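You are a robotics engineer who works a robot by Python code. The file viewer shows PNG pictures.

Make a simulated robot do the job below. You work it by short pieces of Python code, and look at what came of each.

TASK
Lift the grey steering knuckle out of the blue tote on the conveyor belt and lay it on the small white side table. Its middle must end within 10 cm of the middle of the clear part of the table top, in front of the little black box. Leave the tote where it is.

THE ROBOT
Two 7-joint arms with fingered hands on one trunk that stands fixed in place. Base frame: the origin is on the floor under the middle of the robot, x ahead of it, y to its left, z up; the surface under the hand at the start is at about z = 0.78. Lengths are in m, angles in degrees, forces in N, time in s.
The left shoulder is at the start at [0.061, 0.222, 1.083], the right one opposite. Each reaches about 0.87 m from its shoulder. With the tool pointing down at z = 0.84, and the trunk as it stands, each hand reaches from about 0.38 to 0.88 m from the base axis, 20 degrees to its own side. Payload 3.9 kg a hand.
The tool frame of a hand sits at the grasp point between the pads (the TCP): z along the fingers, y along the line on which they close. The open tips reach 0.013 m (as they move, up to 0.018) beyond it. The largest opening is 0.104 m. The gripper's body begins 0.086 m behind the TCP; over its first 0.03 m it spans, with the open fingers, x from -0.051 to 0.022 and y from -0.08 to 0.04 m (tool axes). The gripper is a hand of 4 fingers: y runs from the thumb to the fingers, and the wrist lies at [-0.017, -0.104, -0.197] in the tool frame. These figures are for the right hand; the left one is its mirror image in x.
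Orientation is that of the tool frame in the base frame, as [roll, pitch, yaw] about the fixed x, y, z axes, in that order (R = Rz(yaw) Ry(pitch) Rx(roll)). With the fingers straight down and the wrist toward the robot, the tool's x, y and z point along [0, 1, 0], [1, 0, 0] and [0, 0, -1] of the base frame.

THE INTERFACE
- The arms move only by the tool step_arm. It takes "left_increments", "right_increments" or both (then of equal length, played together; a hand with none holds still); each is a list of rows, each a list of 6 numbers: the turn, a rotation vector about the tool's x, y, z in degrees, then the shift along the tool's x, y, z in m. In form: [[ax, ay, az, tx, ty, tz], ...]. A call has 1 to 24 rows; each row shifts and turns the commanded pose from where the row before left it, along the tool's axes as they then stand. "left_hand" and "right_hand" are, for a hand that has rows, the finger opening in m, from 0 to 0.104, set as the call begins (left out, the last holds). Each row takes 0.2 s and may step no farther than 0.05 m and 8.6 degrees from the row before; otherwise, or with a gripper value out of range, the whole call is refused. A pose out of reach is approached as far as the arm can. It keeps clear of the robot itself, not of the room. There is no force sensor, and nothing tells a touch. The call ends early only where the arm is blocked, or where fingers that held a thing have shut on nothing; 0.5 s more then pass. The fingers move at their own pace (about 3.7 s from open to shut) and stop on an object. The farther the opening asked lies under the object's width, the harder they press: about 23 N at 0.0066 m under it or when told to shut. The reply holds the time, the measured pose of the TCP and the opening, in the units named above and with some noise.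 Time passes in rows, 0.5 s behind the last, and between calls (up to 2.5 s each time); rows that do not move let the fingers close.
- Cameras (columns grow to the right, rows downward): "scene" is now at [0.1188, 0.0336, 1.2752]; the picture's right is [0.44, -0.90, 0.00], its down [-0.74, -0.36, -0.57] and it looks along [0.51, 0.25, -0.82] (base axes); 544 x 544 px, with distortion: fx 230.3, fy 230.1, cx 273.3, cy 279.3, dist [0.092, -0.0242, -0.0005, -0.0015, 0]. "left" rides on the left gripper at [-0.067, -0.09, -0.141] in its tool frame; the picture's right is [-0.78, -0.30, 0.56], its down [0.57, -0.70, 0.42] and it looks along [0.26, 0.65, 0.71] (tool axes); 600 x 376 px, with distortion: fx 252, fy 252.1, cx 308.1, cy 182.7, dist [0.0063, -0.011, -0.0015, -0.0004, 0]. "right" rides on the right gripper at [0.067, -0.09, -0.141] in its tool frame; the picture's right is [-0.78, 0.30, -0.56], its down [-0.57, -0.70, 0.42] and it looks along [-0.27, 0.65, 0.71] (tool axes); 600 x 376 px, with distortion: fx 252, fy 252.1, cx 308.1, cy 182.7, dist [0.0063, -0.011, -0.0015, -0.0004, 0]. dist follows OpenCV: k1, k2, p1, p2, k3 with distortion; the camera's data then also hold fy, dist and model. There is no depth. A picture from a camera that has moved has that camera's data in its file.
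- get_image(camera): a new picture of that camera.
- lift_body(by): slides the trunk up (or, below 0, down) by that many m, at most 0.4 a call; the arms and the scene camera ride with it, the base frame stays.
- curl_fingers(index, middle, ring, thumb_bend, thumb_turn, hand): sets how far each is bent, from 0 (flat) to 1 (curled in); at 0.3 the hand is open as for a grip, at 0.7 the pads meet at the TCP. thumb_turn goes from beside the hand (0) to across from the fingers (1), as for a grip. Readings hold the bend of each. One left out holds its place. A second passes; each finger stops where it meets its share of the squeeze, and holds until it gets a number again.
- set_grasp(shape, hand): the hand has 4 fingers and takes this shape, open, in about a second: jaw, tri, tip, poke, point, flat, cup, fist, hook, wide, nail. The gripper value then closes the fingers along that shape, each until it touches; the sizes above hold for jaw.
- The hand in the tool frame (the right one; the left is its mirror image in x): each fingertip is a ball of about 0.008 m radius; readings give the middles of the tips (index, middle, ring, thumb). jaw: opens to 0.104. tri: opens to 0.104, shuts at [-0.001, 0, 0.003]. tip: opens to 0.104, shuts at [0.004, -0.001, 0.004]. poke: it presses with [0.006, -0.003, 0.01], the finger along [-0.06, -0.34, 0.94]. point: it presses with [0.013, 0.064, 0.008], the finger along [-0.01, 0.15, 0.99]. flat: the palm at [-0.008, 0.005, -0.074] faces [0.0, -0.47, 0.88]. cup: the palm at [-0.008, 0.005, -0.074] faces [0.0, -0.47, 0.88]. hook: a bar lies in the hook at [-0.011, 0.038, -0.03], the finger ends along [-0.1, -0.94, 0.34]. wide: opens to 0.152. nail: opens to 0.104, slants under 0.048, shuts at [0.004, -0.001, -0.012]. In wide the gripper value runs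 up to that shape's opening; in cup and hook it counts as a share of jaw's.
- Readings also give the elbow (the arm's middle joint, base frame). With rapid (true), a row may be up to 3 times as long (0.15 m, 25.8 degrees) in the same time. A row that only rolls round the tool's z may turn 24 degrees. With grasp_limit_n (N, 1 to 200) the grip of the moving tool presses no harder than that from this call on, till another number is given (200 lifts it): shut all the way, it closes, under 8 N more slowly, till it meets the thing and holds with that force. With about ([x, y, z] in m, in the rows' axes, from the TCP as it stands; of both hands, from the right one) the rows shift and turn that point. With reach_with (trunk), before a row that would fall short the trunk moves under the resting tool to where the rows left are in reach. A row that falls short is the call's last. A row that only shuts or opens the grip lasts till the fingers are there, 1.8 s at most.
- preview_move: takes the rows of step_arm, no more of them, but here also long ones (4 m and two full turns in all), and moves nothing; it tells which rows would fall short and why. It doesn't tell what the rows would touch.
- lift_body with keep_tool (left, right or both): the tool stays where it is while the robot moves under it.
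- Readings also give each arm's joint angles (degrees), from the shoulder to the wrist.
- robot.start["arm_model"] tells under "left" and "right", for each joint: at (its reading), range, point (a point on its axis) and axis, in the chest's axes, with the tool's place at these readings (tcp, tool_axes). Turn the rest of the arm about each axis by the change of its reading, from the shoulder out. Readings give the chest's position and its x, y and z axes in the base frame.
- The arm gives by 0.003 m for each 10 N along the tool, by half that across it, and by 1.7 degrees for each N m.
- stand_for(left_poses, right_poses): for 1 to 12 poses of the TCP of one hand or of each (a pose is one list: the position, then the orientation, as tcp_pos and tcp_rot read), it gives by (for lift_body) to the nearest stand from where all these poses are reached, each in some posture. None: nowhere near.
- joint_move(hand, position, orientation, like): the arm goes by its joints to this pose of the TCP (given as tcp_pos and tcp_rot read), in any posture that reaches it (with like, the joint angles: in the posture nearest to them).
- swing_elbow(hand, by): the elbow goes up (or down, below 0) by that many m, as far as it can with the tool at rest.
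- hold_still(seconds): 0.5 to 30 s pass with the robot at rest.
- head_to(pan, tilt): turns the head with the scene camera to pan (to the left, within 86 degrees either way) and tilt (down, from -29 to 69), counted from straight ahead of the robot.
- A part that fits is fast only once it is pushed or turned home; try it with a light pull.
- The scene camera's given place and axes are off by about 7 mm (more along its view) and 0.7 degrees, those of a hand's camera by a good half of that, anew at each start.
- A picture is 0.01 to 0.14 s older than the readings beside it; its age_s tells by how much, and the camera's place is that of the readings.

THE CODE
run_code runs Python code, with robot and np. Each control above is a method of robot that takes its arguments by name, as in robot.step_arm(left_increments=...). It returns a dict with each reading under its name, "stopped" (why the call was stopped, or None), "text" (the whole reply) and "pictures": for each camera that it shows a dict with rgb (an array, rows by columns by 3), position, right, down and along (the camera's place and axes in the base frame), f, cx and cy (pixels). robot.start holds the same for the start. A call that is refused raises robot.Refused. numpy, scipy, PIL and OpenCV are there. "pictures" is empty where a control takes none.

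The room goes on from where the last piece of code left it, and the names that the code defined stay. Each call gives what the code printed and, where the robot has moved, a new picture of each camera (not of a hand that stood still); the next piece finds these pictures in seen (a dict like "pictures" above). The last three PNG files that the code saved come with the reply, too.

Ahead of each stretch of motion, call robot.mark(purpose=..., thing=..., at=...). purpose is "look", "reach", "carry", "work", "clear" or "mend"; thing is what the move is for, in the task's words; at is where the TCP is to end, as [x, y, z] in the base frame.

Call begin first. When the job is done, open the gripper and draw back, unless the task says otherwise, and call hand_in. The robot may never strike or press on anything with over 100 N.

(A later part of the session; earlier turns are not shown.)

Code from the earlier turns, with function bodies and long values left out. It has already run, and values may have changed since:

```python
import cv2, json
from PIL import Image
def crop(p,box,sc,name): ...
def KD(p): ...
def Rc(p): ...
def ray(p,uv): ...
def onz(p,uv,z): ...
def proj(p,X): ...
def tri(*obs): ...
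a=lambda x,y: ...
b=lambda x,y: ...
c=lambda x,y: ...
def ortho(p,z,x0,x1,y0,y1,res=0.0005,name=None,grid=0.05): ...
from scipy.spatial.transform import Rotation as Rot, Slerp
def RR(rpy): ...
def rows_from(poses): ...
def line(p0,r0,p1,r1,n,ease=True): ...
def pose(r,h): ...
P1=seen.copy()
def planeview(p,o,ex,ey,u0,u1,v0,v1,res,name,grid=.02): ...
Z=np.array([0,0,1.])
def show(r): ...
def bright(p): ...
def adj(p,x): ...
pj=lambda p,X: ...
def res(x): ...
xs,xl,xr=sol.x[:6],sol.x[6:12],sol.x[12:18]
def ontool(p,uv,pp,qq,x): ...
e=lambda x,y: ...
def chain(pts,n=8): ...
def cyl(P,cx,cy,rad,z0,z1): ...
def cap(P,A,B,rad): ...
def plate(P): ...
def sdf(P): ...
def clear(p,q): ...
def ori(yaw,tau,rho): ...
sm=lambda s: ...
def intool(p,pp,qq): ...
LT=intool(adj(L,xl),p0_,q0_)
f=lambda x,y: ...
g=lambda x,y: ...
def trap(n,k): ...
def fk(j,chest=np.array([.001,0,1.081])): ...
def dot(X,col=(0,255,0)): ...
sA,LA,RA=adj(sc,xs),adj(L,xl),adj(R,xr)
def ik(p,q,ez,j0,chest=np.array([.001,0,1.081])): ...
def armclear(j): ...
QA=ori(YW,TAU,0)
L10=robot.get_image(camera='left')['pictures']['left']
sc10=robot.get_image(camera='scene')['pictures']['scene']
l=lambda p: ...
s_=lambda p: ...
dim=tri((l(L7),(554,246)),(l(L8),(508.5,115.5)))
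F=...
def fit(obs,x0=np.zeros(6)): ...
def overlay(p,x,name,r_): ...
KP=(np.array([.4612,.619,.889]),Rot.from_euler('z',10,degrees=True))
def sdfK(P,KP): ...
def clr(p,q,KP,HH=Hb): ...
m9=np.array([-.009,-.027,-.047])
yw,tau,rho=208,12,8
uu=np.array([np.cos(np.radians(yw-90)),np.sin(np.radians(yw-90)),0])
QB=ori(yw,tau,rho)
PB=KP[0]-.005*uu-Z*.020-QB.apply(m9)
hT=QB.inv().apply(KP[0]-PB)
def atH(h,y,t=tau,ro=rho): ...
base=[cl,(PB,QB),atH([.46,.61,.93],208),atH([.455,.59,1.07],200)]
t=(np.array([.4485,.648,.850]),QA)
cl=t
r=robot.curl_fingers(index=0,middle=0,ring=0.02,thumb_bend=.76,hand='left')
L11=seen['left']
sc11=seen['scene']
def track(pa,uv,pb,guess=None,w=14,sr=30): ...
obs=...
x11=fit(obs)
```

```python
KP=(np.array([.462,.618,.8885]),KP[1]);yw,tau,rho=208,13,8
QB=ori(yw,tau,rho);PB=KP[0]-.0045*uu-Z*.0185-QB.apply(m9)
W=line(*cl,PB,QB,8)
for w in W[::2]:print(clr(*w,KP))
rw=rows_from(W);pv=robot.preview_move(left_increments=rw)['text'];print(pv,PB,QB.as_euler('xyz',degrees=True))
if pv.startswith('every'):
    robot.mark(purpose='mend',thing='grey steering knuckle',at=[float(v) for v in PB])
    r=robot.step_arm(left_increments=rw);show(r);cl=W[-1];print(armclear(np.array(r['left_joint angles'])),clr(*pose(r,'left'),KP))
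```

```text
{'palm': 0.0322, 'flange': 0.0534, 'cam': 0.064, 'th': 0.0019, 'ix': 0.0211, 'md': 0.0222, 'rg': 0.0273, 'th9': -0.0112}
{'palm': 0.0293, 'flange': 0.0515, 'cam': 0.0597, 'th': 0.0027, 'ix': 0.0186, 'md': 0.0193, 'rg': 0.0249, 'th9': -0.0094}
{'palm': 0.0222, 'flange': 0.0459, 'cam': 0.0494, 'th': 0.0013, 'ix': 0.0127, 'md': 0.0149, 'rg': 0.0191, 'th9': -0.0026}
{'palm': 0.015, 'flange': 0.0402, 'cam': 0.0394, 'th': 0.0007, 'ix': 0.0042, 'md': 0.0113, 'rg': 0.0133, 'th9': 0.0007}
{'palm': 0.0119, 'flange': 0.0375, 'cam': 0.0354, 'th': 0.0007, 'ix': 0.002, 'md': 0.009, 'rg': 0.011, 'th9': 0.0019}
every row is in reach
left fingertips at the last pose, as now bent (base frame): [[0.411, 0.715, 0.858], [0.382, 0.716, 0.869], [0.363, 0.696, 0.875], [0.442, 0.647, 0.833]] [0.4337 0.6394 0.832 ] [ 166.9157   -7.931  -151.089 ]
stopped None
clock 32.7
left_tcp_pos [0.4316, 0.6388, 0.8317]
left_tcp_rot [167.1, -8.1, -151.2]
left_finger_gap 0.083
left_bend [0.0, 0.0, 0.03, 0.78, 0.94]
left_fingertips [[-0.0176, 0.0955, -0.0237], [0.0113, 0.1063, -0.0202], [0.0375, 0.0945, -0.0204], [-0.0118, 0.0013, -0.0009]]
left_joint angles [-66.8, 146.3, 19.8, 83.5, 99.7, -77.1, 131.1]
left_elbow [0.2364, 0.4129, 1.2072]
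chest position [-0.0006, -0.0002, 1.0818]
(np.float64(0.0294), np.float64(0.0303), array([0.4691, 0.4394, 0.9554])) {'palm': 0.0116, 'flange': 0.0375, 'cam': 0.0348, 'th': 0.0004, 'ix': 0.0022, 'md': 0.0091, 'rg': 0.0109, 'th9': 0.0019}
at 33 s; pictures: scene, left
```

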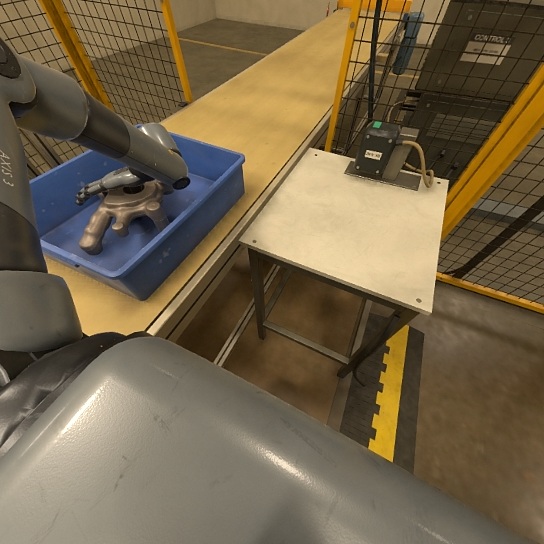

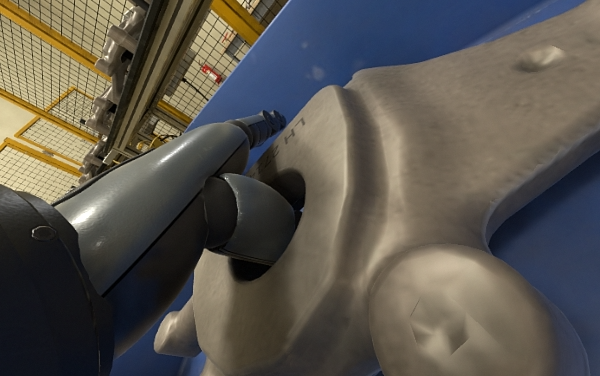

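```python
L12=seen['left']
robot.mark(purpose='reach',thing='grey steering knuckle',at=[float(v) for v in PB])
r=robot.curl_fingers(index=.25,middle=.24,ring=.27,thumb_bend=1.0,hand='left');show(r)
r=robot.hold_still(seconds=.6);show(r)
```

```text
stopped None
clock 33.8
left_tcp_pos [0.4298, 0.6367, 0.8303]
left_tcp_rot [166.5, -8.4, -151.4]
left_finger_gap 0.0586
left_bend [0.07, 0.2, 0.23, 0.81, 0.94]
left_fingertips [[-0.0159, 0.0875, -0.0146], [0.0109, 0.0777, 0.0024], [0.0363, 0.0701, -0.0041], [-0.0135, 0.0141, -0.0085]]
left_joint angles [-67.2, 146.6, 19.8, 83.6, 99.5, -77.1, 131.2]
left_elbow [0.2395, 0.4116, 1.2035]
chest position [-0.0004, -0.0005, 1.0818]
stopped None
clock 34.4
left_tcp_pos [0.4295, 0.6369, 0.8304]
left_tcp_rot [166.4, -8.5, -151.6]
left_finger_gap 0.0588
left_bend [0.07, 0.2, 0.23, 0.8, 0.94]
left_fingertips [[-0.0149, 0.0862, -0.0154], [0.0111, 0.0752, 0.0019], [0.0369, 0.0691, -0.0047], [-0.0135, 0.0141, -0.0085]]
left_joint angles [-67.1, 146.7, 19.7, 83.7, 99.3, -77.1, 131.1]
left_elbow [0.2361, 0.4131, 1.2041]
chest position [-0.0004, -0.0005, 1.0818]
at 34 s; pictures: scene, left
```

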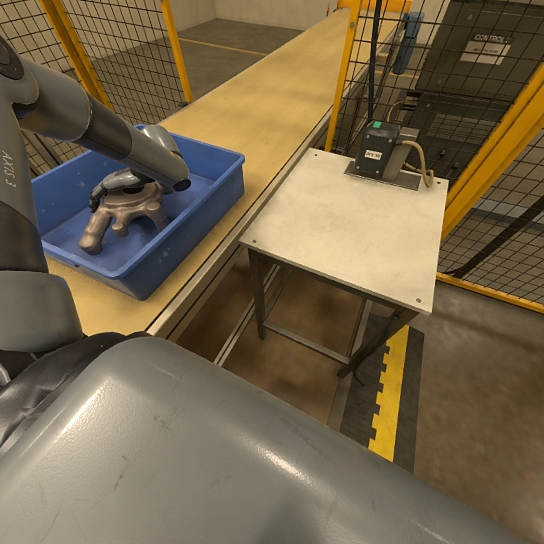

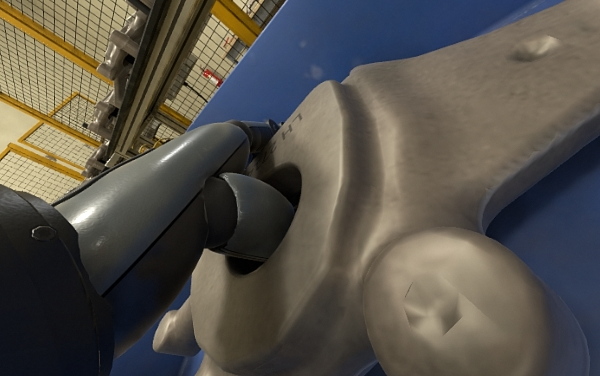

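```python
L13=seen['left'];sc13=seen['scene'];hT=QB.inv().apply(KP[0]-PB)
def atH(h,y,t,ro): q=ori(y,t,ro);return (np.array(h)-q.apply(hT),q)
t=atH([.461,.613,.9235],206,17,8)
rw=rows_from(line(*cl,*t,8));pv=robot.preview_move(left_increments=rw)['text'];print(pv.split('\n')[0],t[0],t[1].as_euler('xyz',degrees=True))
if pv.startswith('every'):
    robot.mark(purpose='carry',thing='grey steering knuckle',at=[float(v) for v in t[0]])
    r=robot.step_arm(left_increments=rw);show(r);cl=t;print(r['chest axes'])
    L14=robot.get_image(camera='left')['pictures']['left'];sc14=robot.get_image(camera='scene')['pictures']['scene']
    Image.fromarray(np.vstack([bright(L13)['rgb'],bright(L14)['rgb']])).resize((900,1128)).save('a.png');crop(bright(sc14),(45,120,195,260),7,'b.png')
```

```text
every row is in reach [0.4318 0.639  0.8693] [ 162.8906   -7.8822 -152.8125]
stopped None
clock 36.3
left_tcp_pos [0.4271, 0.638, 0.8629]
left_tcp_rot [163.2, -9.9, -152.9]
left_finger_gap 0.0551
left_bend [0.16, 0.24, 0.27, 0.77, 0.92]
left_fingertips [[-0.014, 0.0778, -0.0077], [0.0108, 0.07, 0.0021], [0.0354, 0.0642, -0.0013], [-0.0151, 0.008, -0.0065]]
left_joint angles [-63.1, 140.9, 23.3, 87.6, 91.5, -85.6, 130.1]
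left_elbow [0.2145, 0.4274, 1.2145]
chest position [0.0027, 0.0029, 1.082]
[[1.0, -0.0001, -0.0028], [0.0001, 1.0, -0.0032], [0.0028, 0.0032, 1.0]]
at 36 s; pictures: scene, left, a.png, b.png
```

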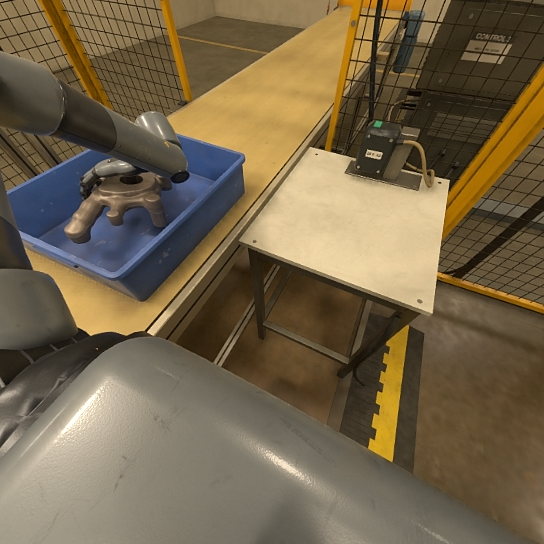

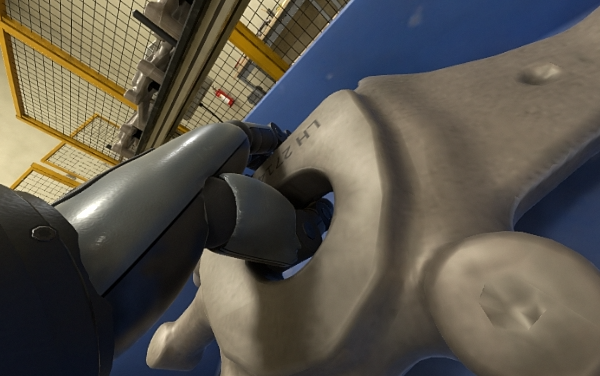

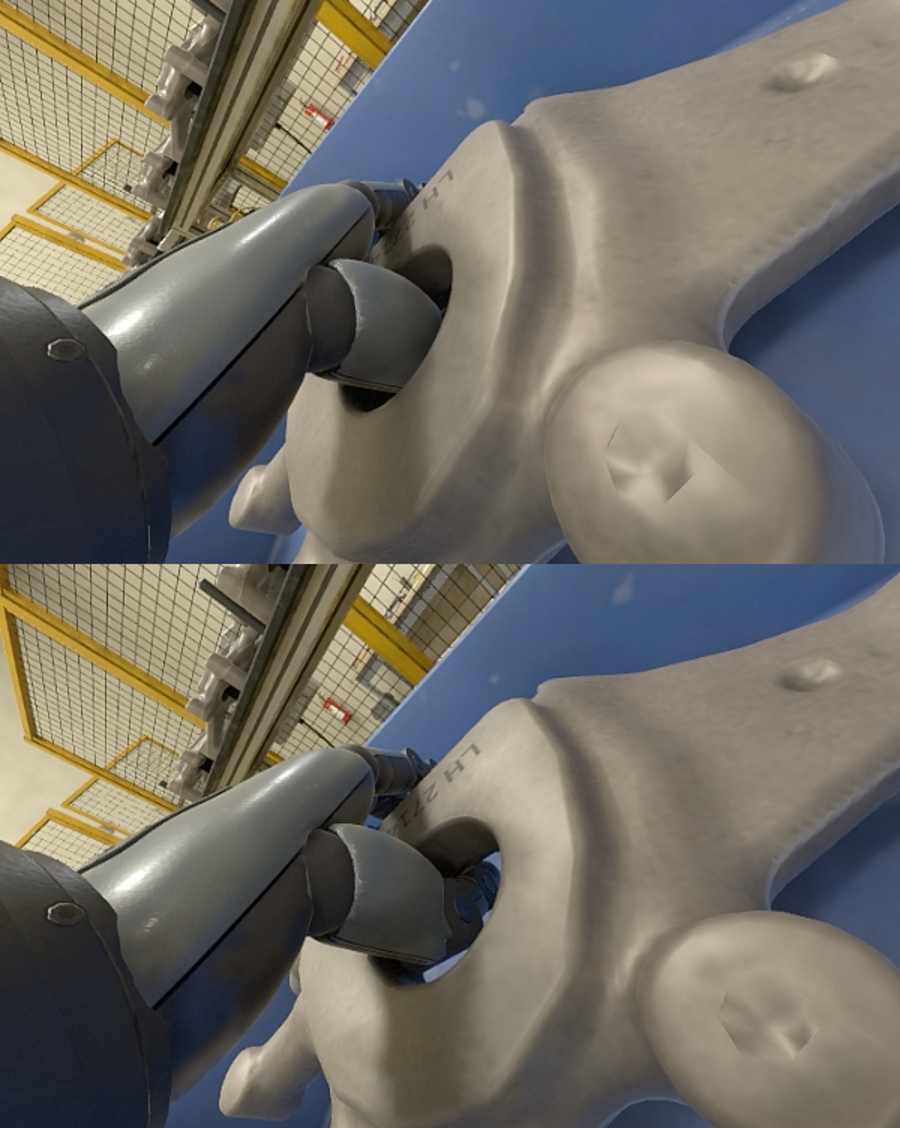

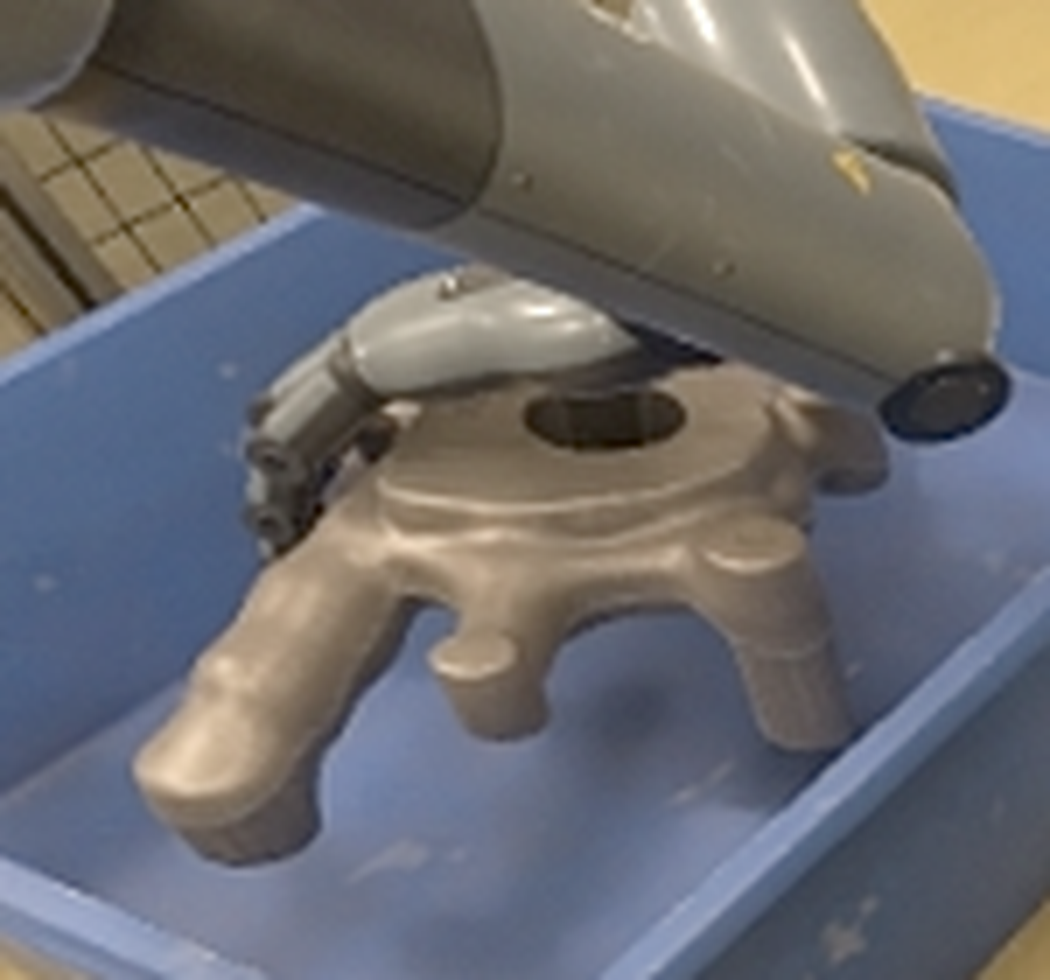

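```python
h_=lambda x,y:(45+x/7-.43,120+y/7-.43)
F['dim']=dim[0]
x14=fit([('far',l(L14),(510,307)),('dim',l(L14),(541,73.5)),('near',l(L14),(156,348)),('leg',s_(sc14),h_(754,545)),('near',s_(sc14),h_(473,657)),('hole',s_(sc14),h_(605,419))])
overlay(l(L14),x14,'a.png',r);r14=r
K14=(F['hole']+x14[:3],Rot.from_rotvec(x14[3:]));pp,qq=pose(r,'left')
o,d=ray(LT,(308,232));mc=o+d*(-.0205-o[0])/d[0]+[.0135,0,0];print('MCP tool',mc,'part',K14[1].inv().apply(pp+qq.apply(mc)-K14[0]))
v=qq.apply(np.array(r['left_fingertips'][3])-mc);print('thumb from vertical',np.degrees(np.arccos(-v[2]/np.linalg.norm(v))))
```

```text
res mm [-0.4  0.4 -1.1 -0.   0.7 -2.2  0.9 -1.   0.4 -0.1  0.8  0.2]
hole [0.4683 0.6148 0.9095] rpy [ 5.   7.5 12.2] {'leg': array([0.429, 0.532, 0.815]), 'eye': array([0.605, 0.701, 0.801]), 'neararm': array([0.284, 0.629, 0.842]), 'steer': array([0.45 , 0.778, 0.832])}
tips rel. hole, part axes [[-0.0328  0.1036 -0.0332]
 [-0.056   0.0915 -0.0425]
 [-0.078   0.0793 -0.0385]
 [-0.0155  0.0373 -0.0466]]
MCP tool [-0.007  -0.0309 -0.053 ] part [-0.0092 -0.009  -0.0071]
thumb from vertical 56.043005120379576
at 36 s; pictures: a.png
```

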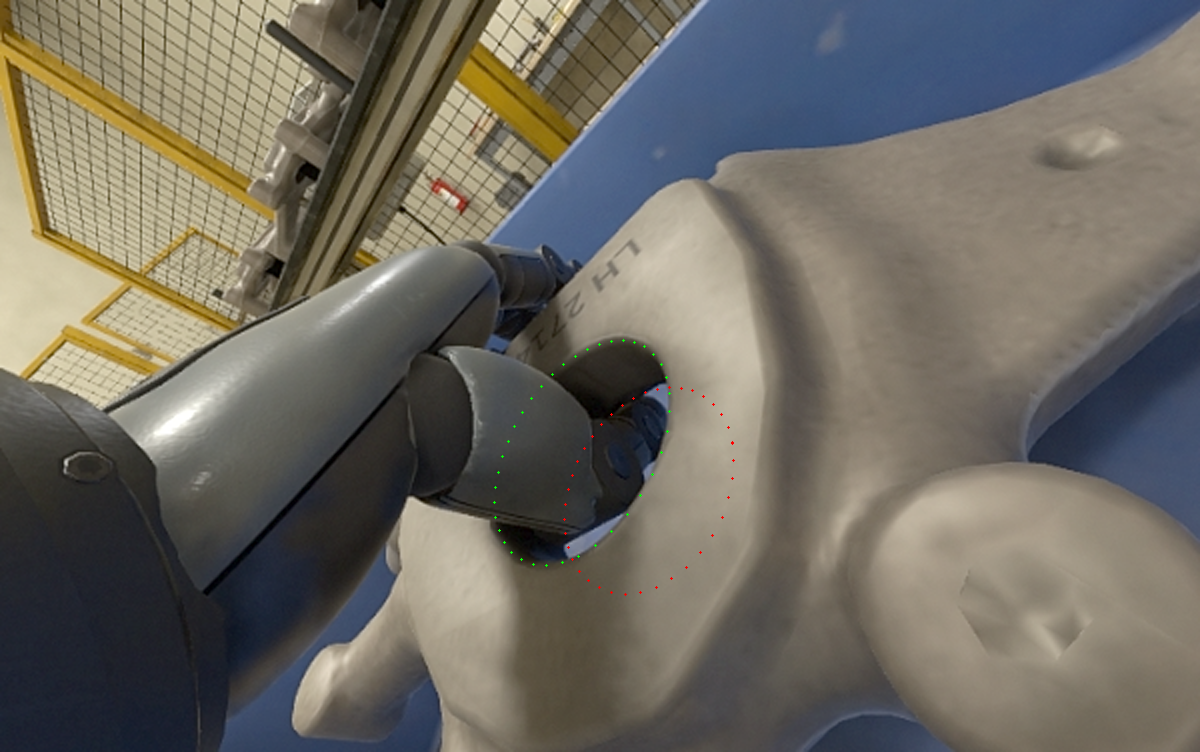

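```python
def rel(K,r_):
    pp,qq=pose(r_,'left');return (qq.inv().apply(K[0]-pp),qq.inv()*K[1])
KR=rel(K14,r14)
ext={'leg':[.414,.519,.795],'eye':[.63,.648,.797],'eyetop':[.65,.648,.847],'neararm':[.27,.645,.80],'steer':[.484,.772,.80]}
def where(w,KR=None):
    KR=KR or globals()['KR'];return {k:(w[0]+w[1].apply(KR[0]+KR[1].apply(np.array(v)-F['hole']))).round(3) for k,v in ext.items()}
t=atH([.458,.588,.975],200,27,2)
W=line(*cl,*t,9);jn=np.array(r['left_joint angles'])
for w in W[::3]: print(where(w),armclear(ik(*w,1.21,jn)[0])[:2])
rw=rows_from(W);pv=robot.preview_move(left_increments=rw)['text'];print(pv.split('\n')[0],t[0],t[1].as_euler('xyz',degrees=True))
if pv.startswith('every'):
    robot.mark(purpose='carry',thing='grey steering knuckle',at=[float(v) for v in t[0]])
    r=robot.step_arm(left_increments=rw);show(r);cl=t;print(r['chest axes'])
    L15=robot.get_image(camera='left')['pictures']['left'];sc15=robot.get_image(camera='scene')['pictures']['scene']
    Image.fromarray(np.vstack([bright(L14)['rgb'],bright(L15)['rgb']])).resize((900,1128)).save('a.png');crop(bright(sc15),(35,90,195,240),7,'b.png')
```

```text
{'leg': array([0.435, 0.534, 0.82 ]), 'eye': array([0.619, 0.705, 0.813]), 'eyetop': array([0.644, 0.706, 0.861]), 'neararm': array([0.27 , 0.626, 0.851]), 'steer': array([0.452, 0.795, 0.843])} (np.float64(0.0427), np.float64(0.0443))
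{'leg': array([0.433, 0.534, 0.829]), 'eye': array([0.622, 0.699, 0.832]), 'eyetop': array([0.647, 0.696, 0.88 ]), 'neararm': array([0.271, 0.629, 0.864]), 'steer': array([0.458, 0.792, 0.866])} (np.float64(0.0446), np.float64(0.046))
{'leg': array([0.428, 0.534, 0.848]), 'eye': array([0.628, 0.686, 0.869]), 'eyetop': array([0.652, 0.676, 0.916]), 'neararm': array([0.272, 0.636, 0.891]), 'steer': array([0.47 , 0.786, 0.91 ])} (np.float64(0.0518), np.float64(0.052))
{'leg': array([0.426, 0.535, 0.857]), 'eye': array([0.631, 0.678, 0.887]), 'eyetop': array([0.654, 0.666, 0.934]), 'neararm': array([0.273, 0.64 , 0.905]), 'steer': array([0.476, 0.782, 0.933])} (np.float64(0.056), np.float64(0.0558))
every row is in reach [0.4345 0.6277 0.9268] [ 152.9895   -1.9268 -159.5372]
stopped None
clock 38.5
left_tcp_pos [0.4329, 0.6309, 0.9209]
left_tcp_rot [152.4, -4.3, -159.0]
left_finger_gap 0.0541
left_bend [0.2, 0.24, 0.25, 0.74, 0.94]
left_fingertips [[-0.0142, 0.0733, -0.005], [0.0108, 0.07, 0.0021], [0.0351, 0.066, -0.0023], [-0.0127, 0.0045, -0.0045]]
left_joint angles [-49.1, 137.4, 16.2, 100.9, 77.0, -93.1, 136.6]
left_elbow [0.187, 0.4314, 1.2351]
chest position [0.0036, 0.0042, 1.0816]
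[[1.0, -0.0001, -0.0034], [0.0001, 1.0, -0.0046], [0.0034, 0.0046, 1.0]]
at 39 s; pictures: scene, left, a.png, b.png
```

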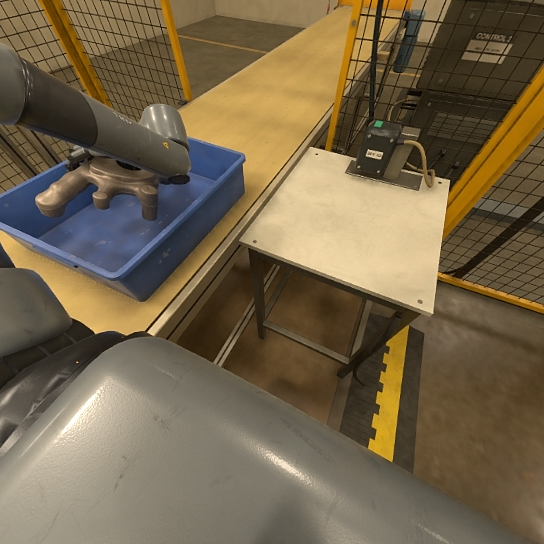

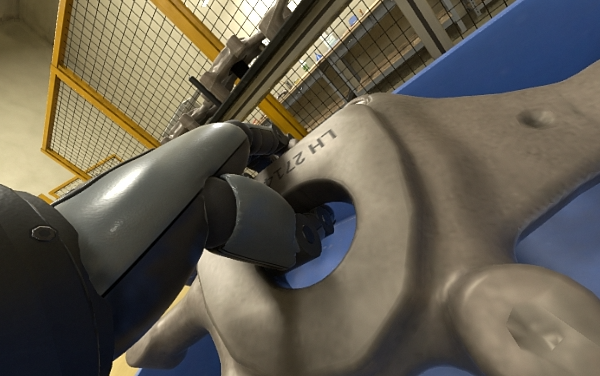

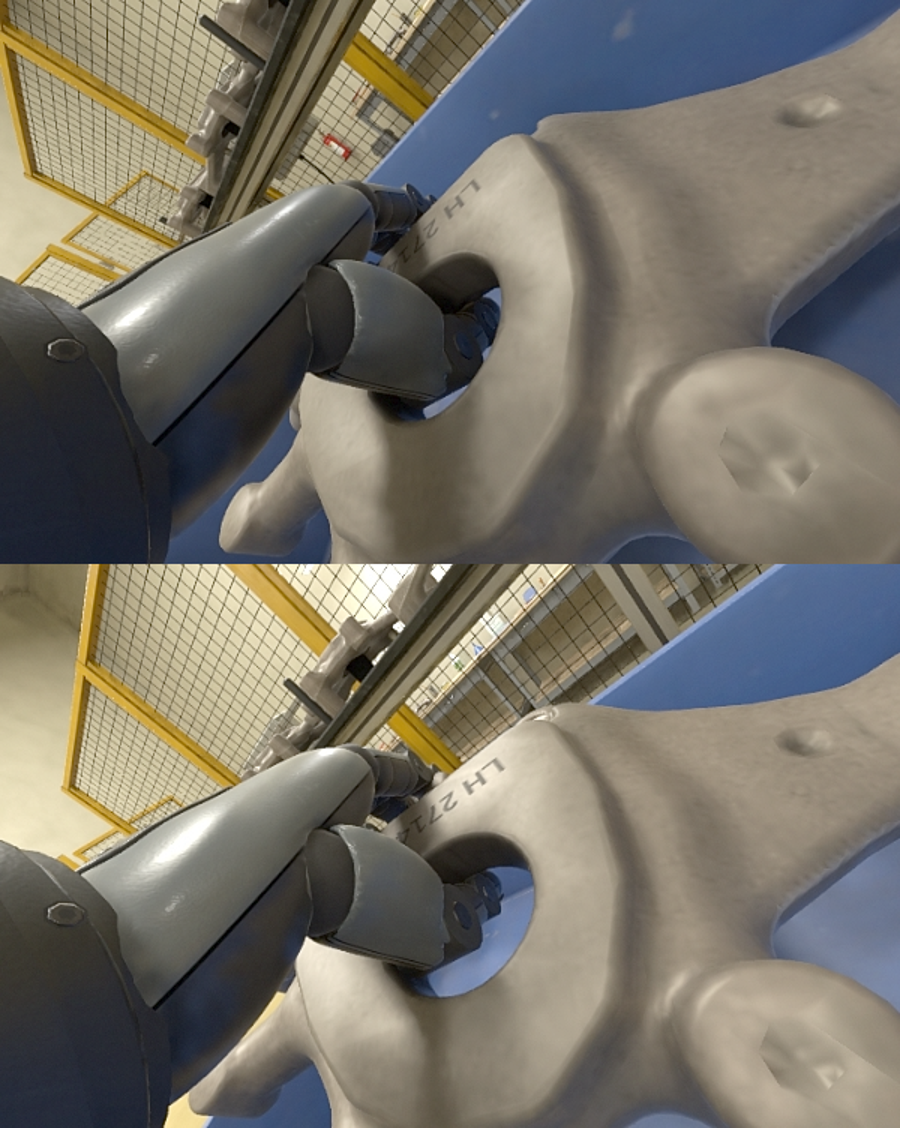

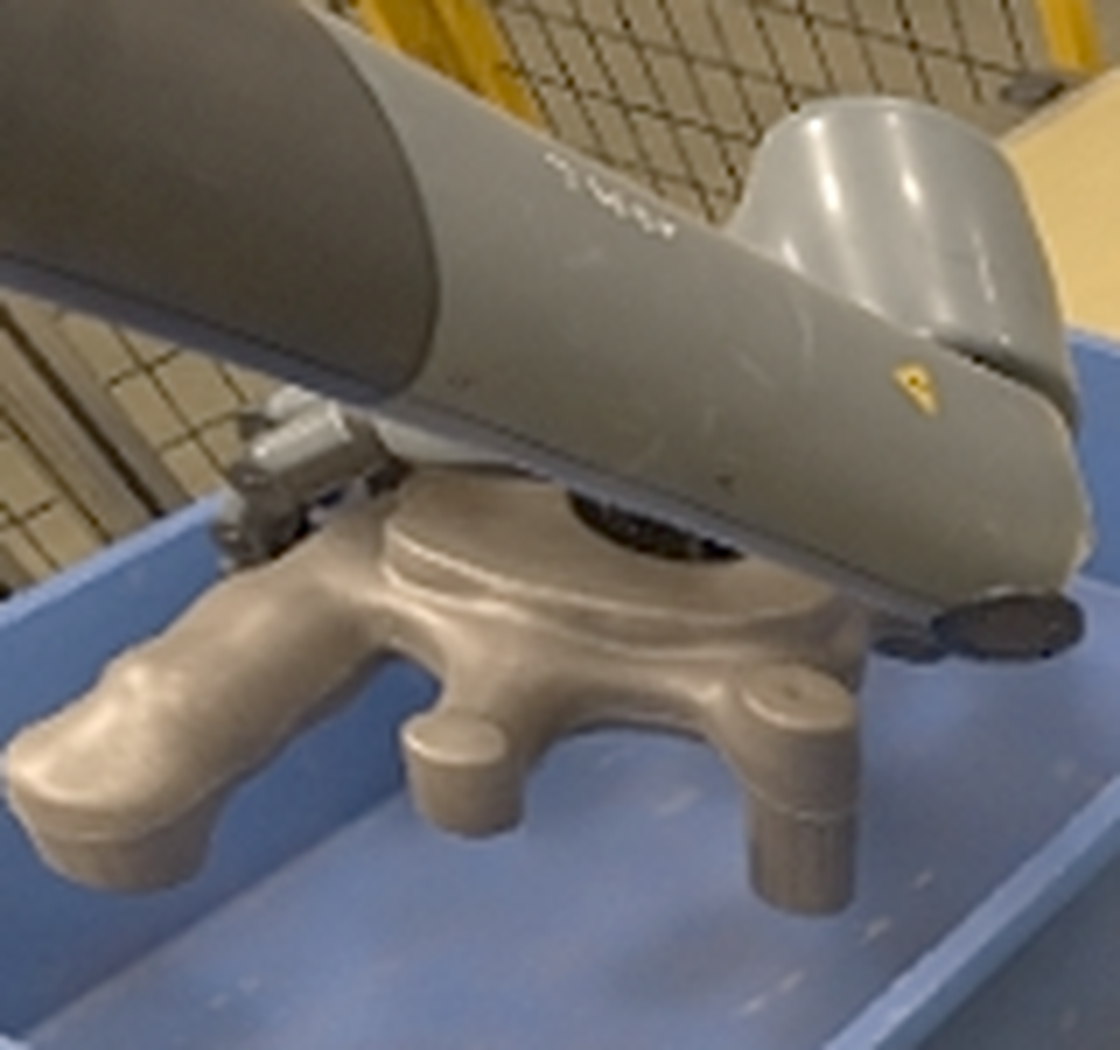

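```python
h_=lambda x,y:(35+x/7-.43,90+y/7-.43)
x15=fit([('far',l(L15),(537,330)),('dim',l(L15),(537,118)),('hole',l(L15),(309,232)),('leg',s_(sc15),h_(796,698)),('near',s_(sc15),h_(455,737))])
overlay(l(L15),x15,'a.png',r);r15=r
def margin(x,r_):
    K=(F['hole']+x[:3],Rot.from_rotvec(x[3:]));pp,qq=pose(r_,'left');mc=np.array([-.0065,-.030,-.051])
    print('MCP part',K[1].inv().apply(pp+qq.apply(mc)-K[0]))
    v=qq.apply(np.array(r_['left_fingertips'][3])-mc);print('thumb from vertical',np.degrees(np.arccos(-v[2]/np.linalg.norm(v))));return K
K15=margin(x15,r)
r=robot.hold_still(seconds=1.0);show(r)
L16=robot.get_image(camera='left')['pictures']['left']
print([np.array(track(L15,uv,L16,w=20,sr=20))-uv for uv in ((537,330),(537,118),(318,145))])
crop(bright(L16),(220,130,400,320),5,'b.png')
```

```text
res mm [-0.4 -0.2  0.6  0.7 -0.6 -1.7  1.9  0.4 -0.8  0.3]
hole [0.4721 0.5965 0.9524] rpy [18.7 14.1  8.3] {'leg': array([0.41 , 0.54 , 0.851]), 'eye': array([0.602, 0.691, 0.843]), 'neararm': array([0.283, 0.642, 0.921]), 'steer': array([0.464, 0.773, 0.913])}
tips rel. hole, part axes [[-0.0313  0.0985 -0.0354]
 [-0.0541  0.0897 -0.0449]
 [-0.0766  0.079  -0.0431]
 [-0.0143  0.0323 -0.0435]]
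MCP part [-0.0135 -0.0083 -0.0017]
thumb from vertical 63.89980625858195
stopped None
clock 39.5
left_tcp_pos [0.4322, 0.6296, 0.9226]
left_tcp_rot [152.4, -4.3, -159.0]
left_finger_gap 0.0541
left_bend [0.2, 0.24, 0.25, 0.74, 0.94]
left_fingertips [[-0.0142, 0.0733, -0.005], [0.0108, 0.07, 0.0021], [0.0351, 0.066, -0.0023], [-0.0127, 0.0045, -0.0045]]
left_joint angles [-48.9, 137.3, 16.2, 101.0, 77.0, -93.2, 136.6]
left_elbow [0.1884, 0.4335, 1.2358]
chest position [0.0035, 0.004, 1.0816]
[array([0.  , 0.25]), array([0.  , 0.25]), array([0.25, 0.  ])]
at 40 s; pictures: scene, a.png, b.png
```

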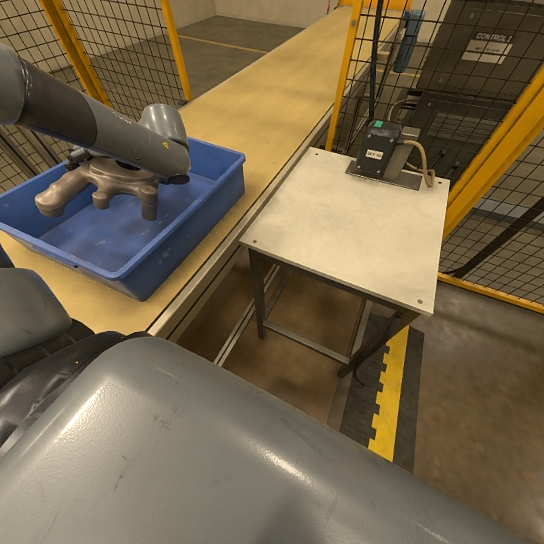

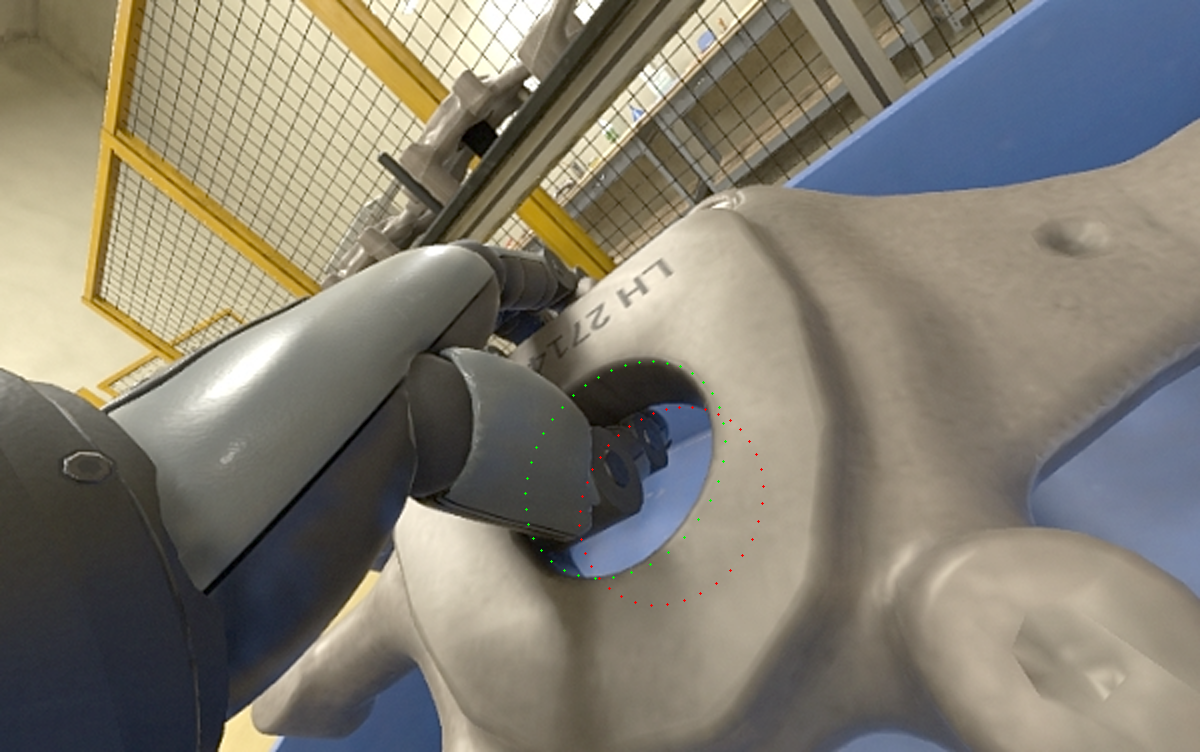

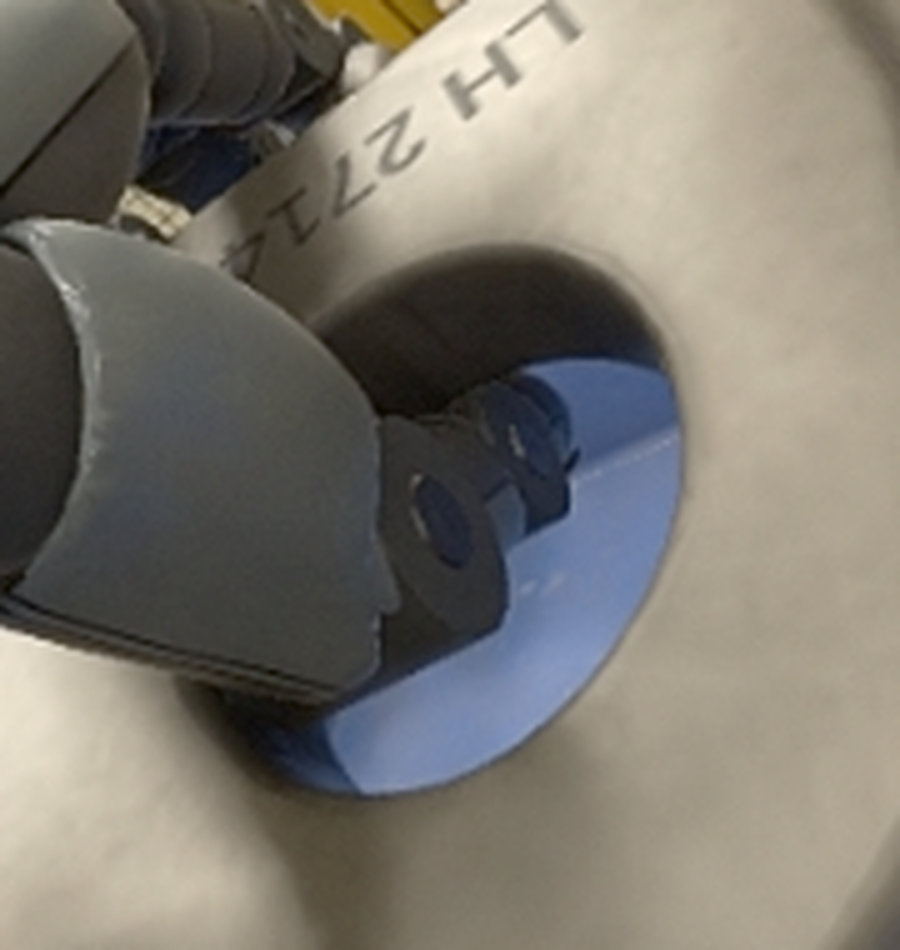

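```python
KR=(cl[1].inv().apply(K15[0]-cl[0]),cl[1].inv()*K15[1]);hT=KR[0]
rA=adj(P1['right'],xr)
for n,uv in dict(nl=c(75,603),nr=c(846,890),fr=c(915,360),fl=c(360,231),pl=c(497,334),pr=c(793,404)).items(): print(n,onz(sA,uv,.78))
from scipy.interpolate import CubicSpline
def path(keys,ts,n,k):
    cs=CubicSpline(ts,np.array(keys,float),bc_type='natural');return [atH(v[:3],*v[3:]) for v in cs(trap(n,k))]
k0=[*K15[0],200,27,2]
for k2 in ([.47,.56,1.085,150,36,4],[.48,.56,1.085,140,36,4],[.50,.54,1.085,135,36,4]):
    W1=path([k0,[.468,.585,1.05,186,34,3],k2],[0,.5,1],24,6)
    print(k2,robot.preview_move(left_increments=rows_from(W1))['text'].split('\n')[0])
    for ye in (100,110):
        W2=path([k2,[.62,.30,1.07,120,36,4],[.70,.07,.97,ye,33,3]],[0,.55,1],24,6)
        W=W1[::3]+W2[3::3]+[atH([.705,.06,.875],ye,16,2)]
        print('   ',ye,robot.preview_move(left_increments=rows_from(W))['text'].split('\n')[0])
for w in W1[::4]+W2[4::4]: print({k:list(map(float,v)) for k,v in where(w).items()})
```

```text
nl [0.506  0.3328 0.78  ]
nr [ 0.5015 -0.1993  0.78  ]
fr [ 1.0862 -0.199   0.78  ]
fl [1.0998 0.3311 0.78  ]
pl [0.9804 0.1477 0.78  ]
pr [ 0.9792 -0.1128  0.78  ]
[0.47, 0.56, 1.085, 150, 36, 4] every row is in reach
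    100 every row is in reach
    110 every row is in reach
[0.48, 0.56, 1.085, 140, 36, 4] every row is in reach
    100 every row is in reach
    110 every row is in reach
[0.5, 0.54, 1.085, 135, 36, 4] every row is in reach
    100 every row is in reach
    110 every row is in reach
{'leg': [0.41, 0.54, 0.851], 'eye': [0.61, 0.692, 0.841], 'eyetop': [0.643, 0.681, 0.882], 'neararm': [0.265, 0.638, 0.93], 'steer': [0.463, 0.789, 0.918]}
{'leg': [0.406, 0.542, 0.868], 'eye': [0.608, 0.692, 0.858], 'eyetop': [0.641, 0.68, 0.899], 'neararm': [0.264, 0.641, 0.95], 'steer': [0.463, 0.789, 0.938]}
{'leg': [0.397, 0.549, 0.91], 'eye': [0.607, 0.687, 0.903], 'eyetop': [0.641, 0.67, 0.942], 'neararm': [0.263, 0.651, 1.001], 'steer': [0.47, 0.788, 0.991]}
{'leg': [0.391, 0.558, 0.947], 'eye': [0.621, 0.658, 0.942], 'eyetop': [0.652, 0.635, 0.979], 'neararm': [0.277, 0.677, 1.044], 'steer': [0.505, 0.777, 1.037]}
{'leg': [0.397, 0.57, 0.969], 'eye': [0.647, 0.59, 0.963], 'eyetop': [0.669, 0.557, 1.0], 'neararm': [0.328, 0.717, 1.07], 'steer': [0.576, 0.738, 1.062]}
{'leg': [0.419, 0.583, 0.98], 'eye': [0.658, 0.504, 0.973], 'eyetop': [0.664, 0.465, 1.01], 'neararm': [0.413, 0.744, 1.083], 'steer': [0.649, 0.666, 1.074]}
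{'leg': [0.431, 0.586, 0.983], 'eye': [0.655, 0.471, 0.976], 'eyetop': [0.656, 0.432, 1.012], 'neararm': [0.45, 0.746, 1.086], 'steer': [0.672, 0.633, 1.077]}
{'leg': [0.45, 0.558, 0.985], 'eye': [0.67, 0.435, 0.978], 'eyetop': [0.669, 0.395, 1.014], 'neararm': [0.475, 0.717, 1.088], 'steer': [0.692, 0.596, 1.08]}
{'leg': [0.502, 0.479, 0.987], 'eye': [0.708, 0.335, 0.98], 'eyetop': [0.703, 0.295, 1.016], 'neararm': [0.542, 0.634, 1.091], 'steer': [0.746, 0.492, 1.082]}
{'leg': [0.554, 0.385, 0.974], 'eye': [0.745, 0.22, 0.967], 'eyetop': [0.736, 0.181, 1.003], 'neararm': [0.611, 0.536, 1.078], 'steer': [0.799, 0.373, 1.069]}
{'leg': [0.601, 0.28, 0.937], 'eye': [0.775, 0.098, 0.93], 'eyetop': [0.763, 0.061, 0.967], 'neararm': [0.672, 0.426, 1.038], 'steer': [0.845, 0.247, 1.029]}
{'leg': [0.64, 0.176, 0.887], 'eye': [0.799, -0.019, 0.88], 'eyetop': [0.784, -0.055, 0.918], 'neararm': [0.724, 0.318, 0.984], 'steer': [0.882, 0.125, 0.975]}
{'leg': [0.653, 0.138, 0.868], 'eye': [0.806, -0.062, 0.861], 'eyetop': [0.791, -0.097, 0.899], 'neararm': [0.743, 0.278, 0.962], 'steer': [0.895, 0.081, 0.954]}
at 40 s; pictures: scene
```

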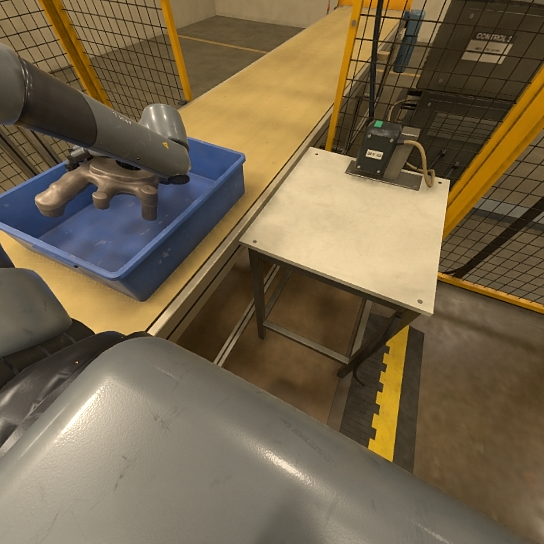

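```python
k2=[.49,.525,1.085,140,36,4]
W1=path([k0,[.468,.565,1.05,184,34,3],k2],[0,.5,1],24,6)
W2=path([k2,[.62,.29,1.07,120,36,4],[.705,.07,.97,108,33,3]],[0,.55,1],24,6)
jn=np.array(r['left_joint angles'])
print([armclear(ik(*w,1.22,jn)[0])[1] for w in W1[:13:3]])
pv=robot.preview_move(left_increments=rows_from(W1[::2]+W2[3::3]+[atH([.71,.06,.875],108,16,2)]))['text'];pv1=robot.preview_move(left_increments=rows_from(W1))['text'];print(pv.split('\n')[0],pv1.split('\n')[0])
if pv.startswith('every') and pv1.startswith('every'):
    robot.mark(purpose='carry',thing='grey steering knuckle',at=[float(v) for v in W1[-1][0]])
    r=robot.step_arm(left_increments=rows_from(W1));show(r);cl=W1[-1];print(cl[0],cl[1].as_euler('xyz',degrees=True),r['chest axes'])
    L17=robot.get_image(camera='left')['pictures']['left']
    print([np.array(track(L15,uv,L17,w=20,sr=25))-uv for uv in ((537,330),(537,118),(318,145))])
```

```text
[np.float64(0.0565), np.float64(0.0632), np.float64(0.0832), np.float64(0.1073), np.float64(0.1257)]
every row is in reach every row is in reach
stopped None
clock 46.1
left_tcp_pos [0.4982, 0.5763, 1.0674]
left_tcp_rot [144.7, -4.1, 141.5]
left_finger_gap 0.0541
left_bend [0.21, 0.24, 0.26, 0.73, 0.94]
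left_fingertips [[-0.0138, 0.0727, -0.0048], [0.0108, 0.07, 0.0021], [0.0351, 0.066, -0.0023], [-0.0135, 0.0043, -0.0028]]
left_joint angles [33.1, 137.6, -51.1, 129.7, 32.5, -55.6, 110.1]
left_elbow [0.0289, 0.438, 1.2723]
chest position [0.0038, 0.0034, 1.0806]
[0.4997 0.5763 1.0671] [143.9459  -3.7415 141.218 ] [[1.0, 0.0, -0.0034], [0.0, 1.0, -0.0037], [0.0034, 0.0037, 1.0]]
[array([-5.75,  2.75]), array([3., 6.]), array([-19.25,  17.  ])]
at 46 s; pictures: scene, left
```

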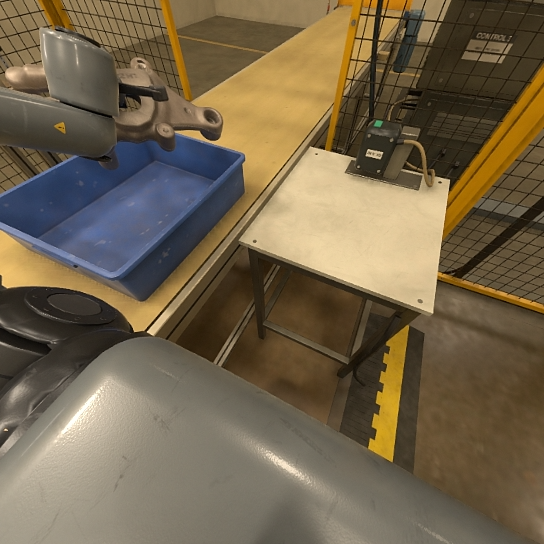

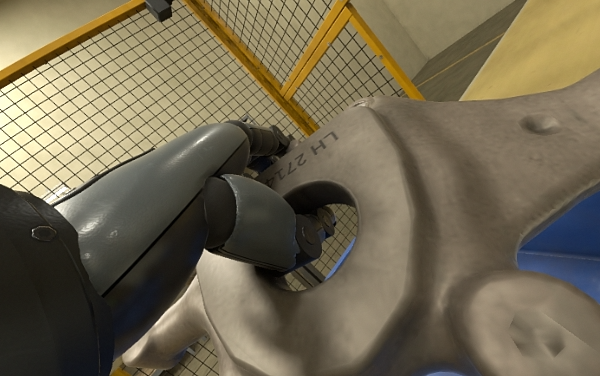

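```python
L17=seen['left'];sc17=seen['scene']
Image.fromarray(np.vstack([bright(L15)['rgb'],bright(L17)['rgb']])).resize((900,1128)).save('a.png');crop(bright(sc17),(0,20,250,200),5,'b.png')
x17=fit([('far',l(L17),(538,334)),('dim',l(L17),(540,124)),('hole',l(L17),(310,234)),('eye',s_(sc17),(212.5,118)),('far',s_(sc17),(164.5,130))],np.r_[np.array(k2[:3])-F['hole'],(cl[1]*KR[1]).as_rotvec()])
K17=margin(x17,r)
print(robot.preview_move(left_increments=rows_from(W2))['text'])
print(robot.preview_move(left_increments=rows_from(W2[::2]+[atH([.71,.06,.875],108,16,-6)]))['text'])
```

```text
res mm [-0.7  0.3  0.6  2.  -0.9 -0.7  0.5 -1.   1.5  0.1]
hole [0.484  0.5239 1.0891] rpy [ 23.3  15.  -50. ] {'leg': array([0.409, 0.555, 0.986]), 'eye': array([0.637, 0.467, 0.983]), 'neararm': array([0.429, 0.712, 1.066]), 'steer': array([0.634, 0.623, 1.063])}
MCP part [-0.0123 -0.0066  0.0015]
thumb from vertical 70.41573239067979
every row is in reach
left fingertips at the last pose, as now bent (base frame): [[0.8, 0.112, 0.992], [0.793, 0.137, 0.986], [0.78, 0.158, 0.988], [0.746, 0.097, 0.953]]
every row is in reach
left fingertips at the last pose, as now bent (base frame): [[0.808, 0.1, 0.864], [0.8, 0.123, 0.854], [0.788, 0.144, 0.855], [0.745, 0.079, 0.844]]
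at 46 s; pictures: scene, a.png, b.png
```

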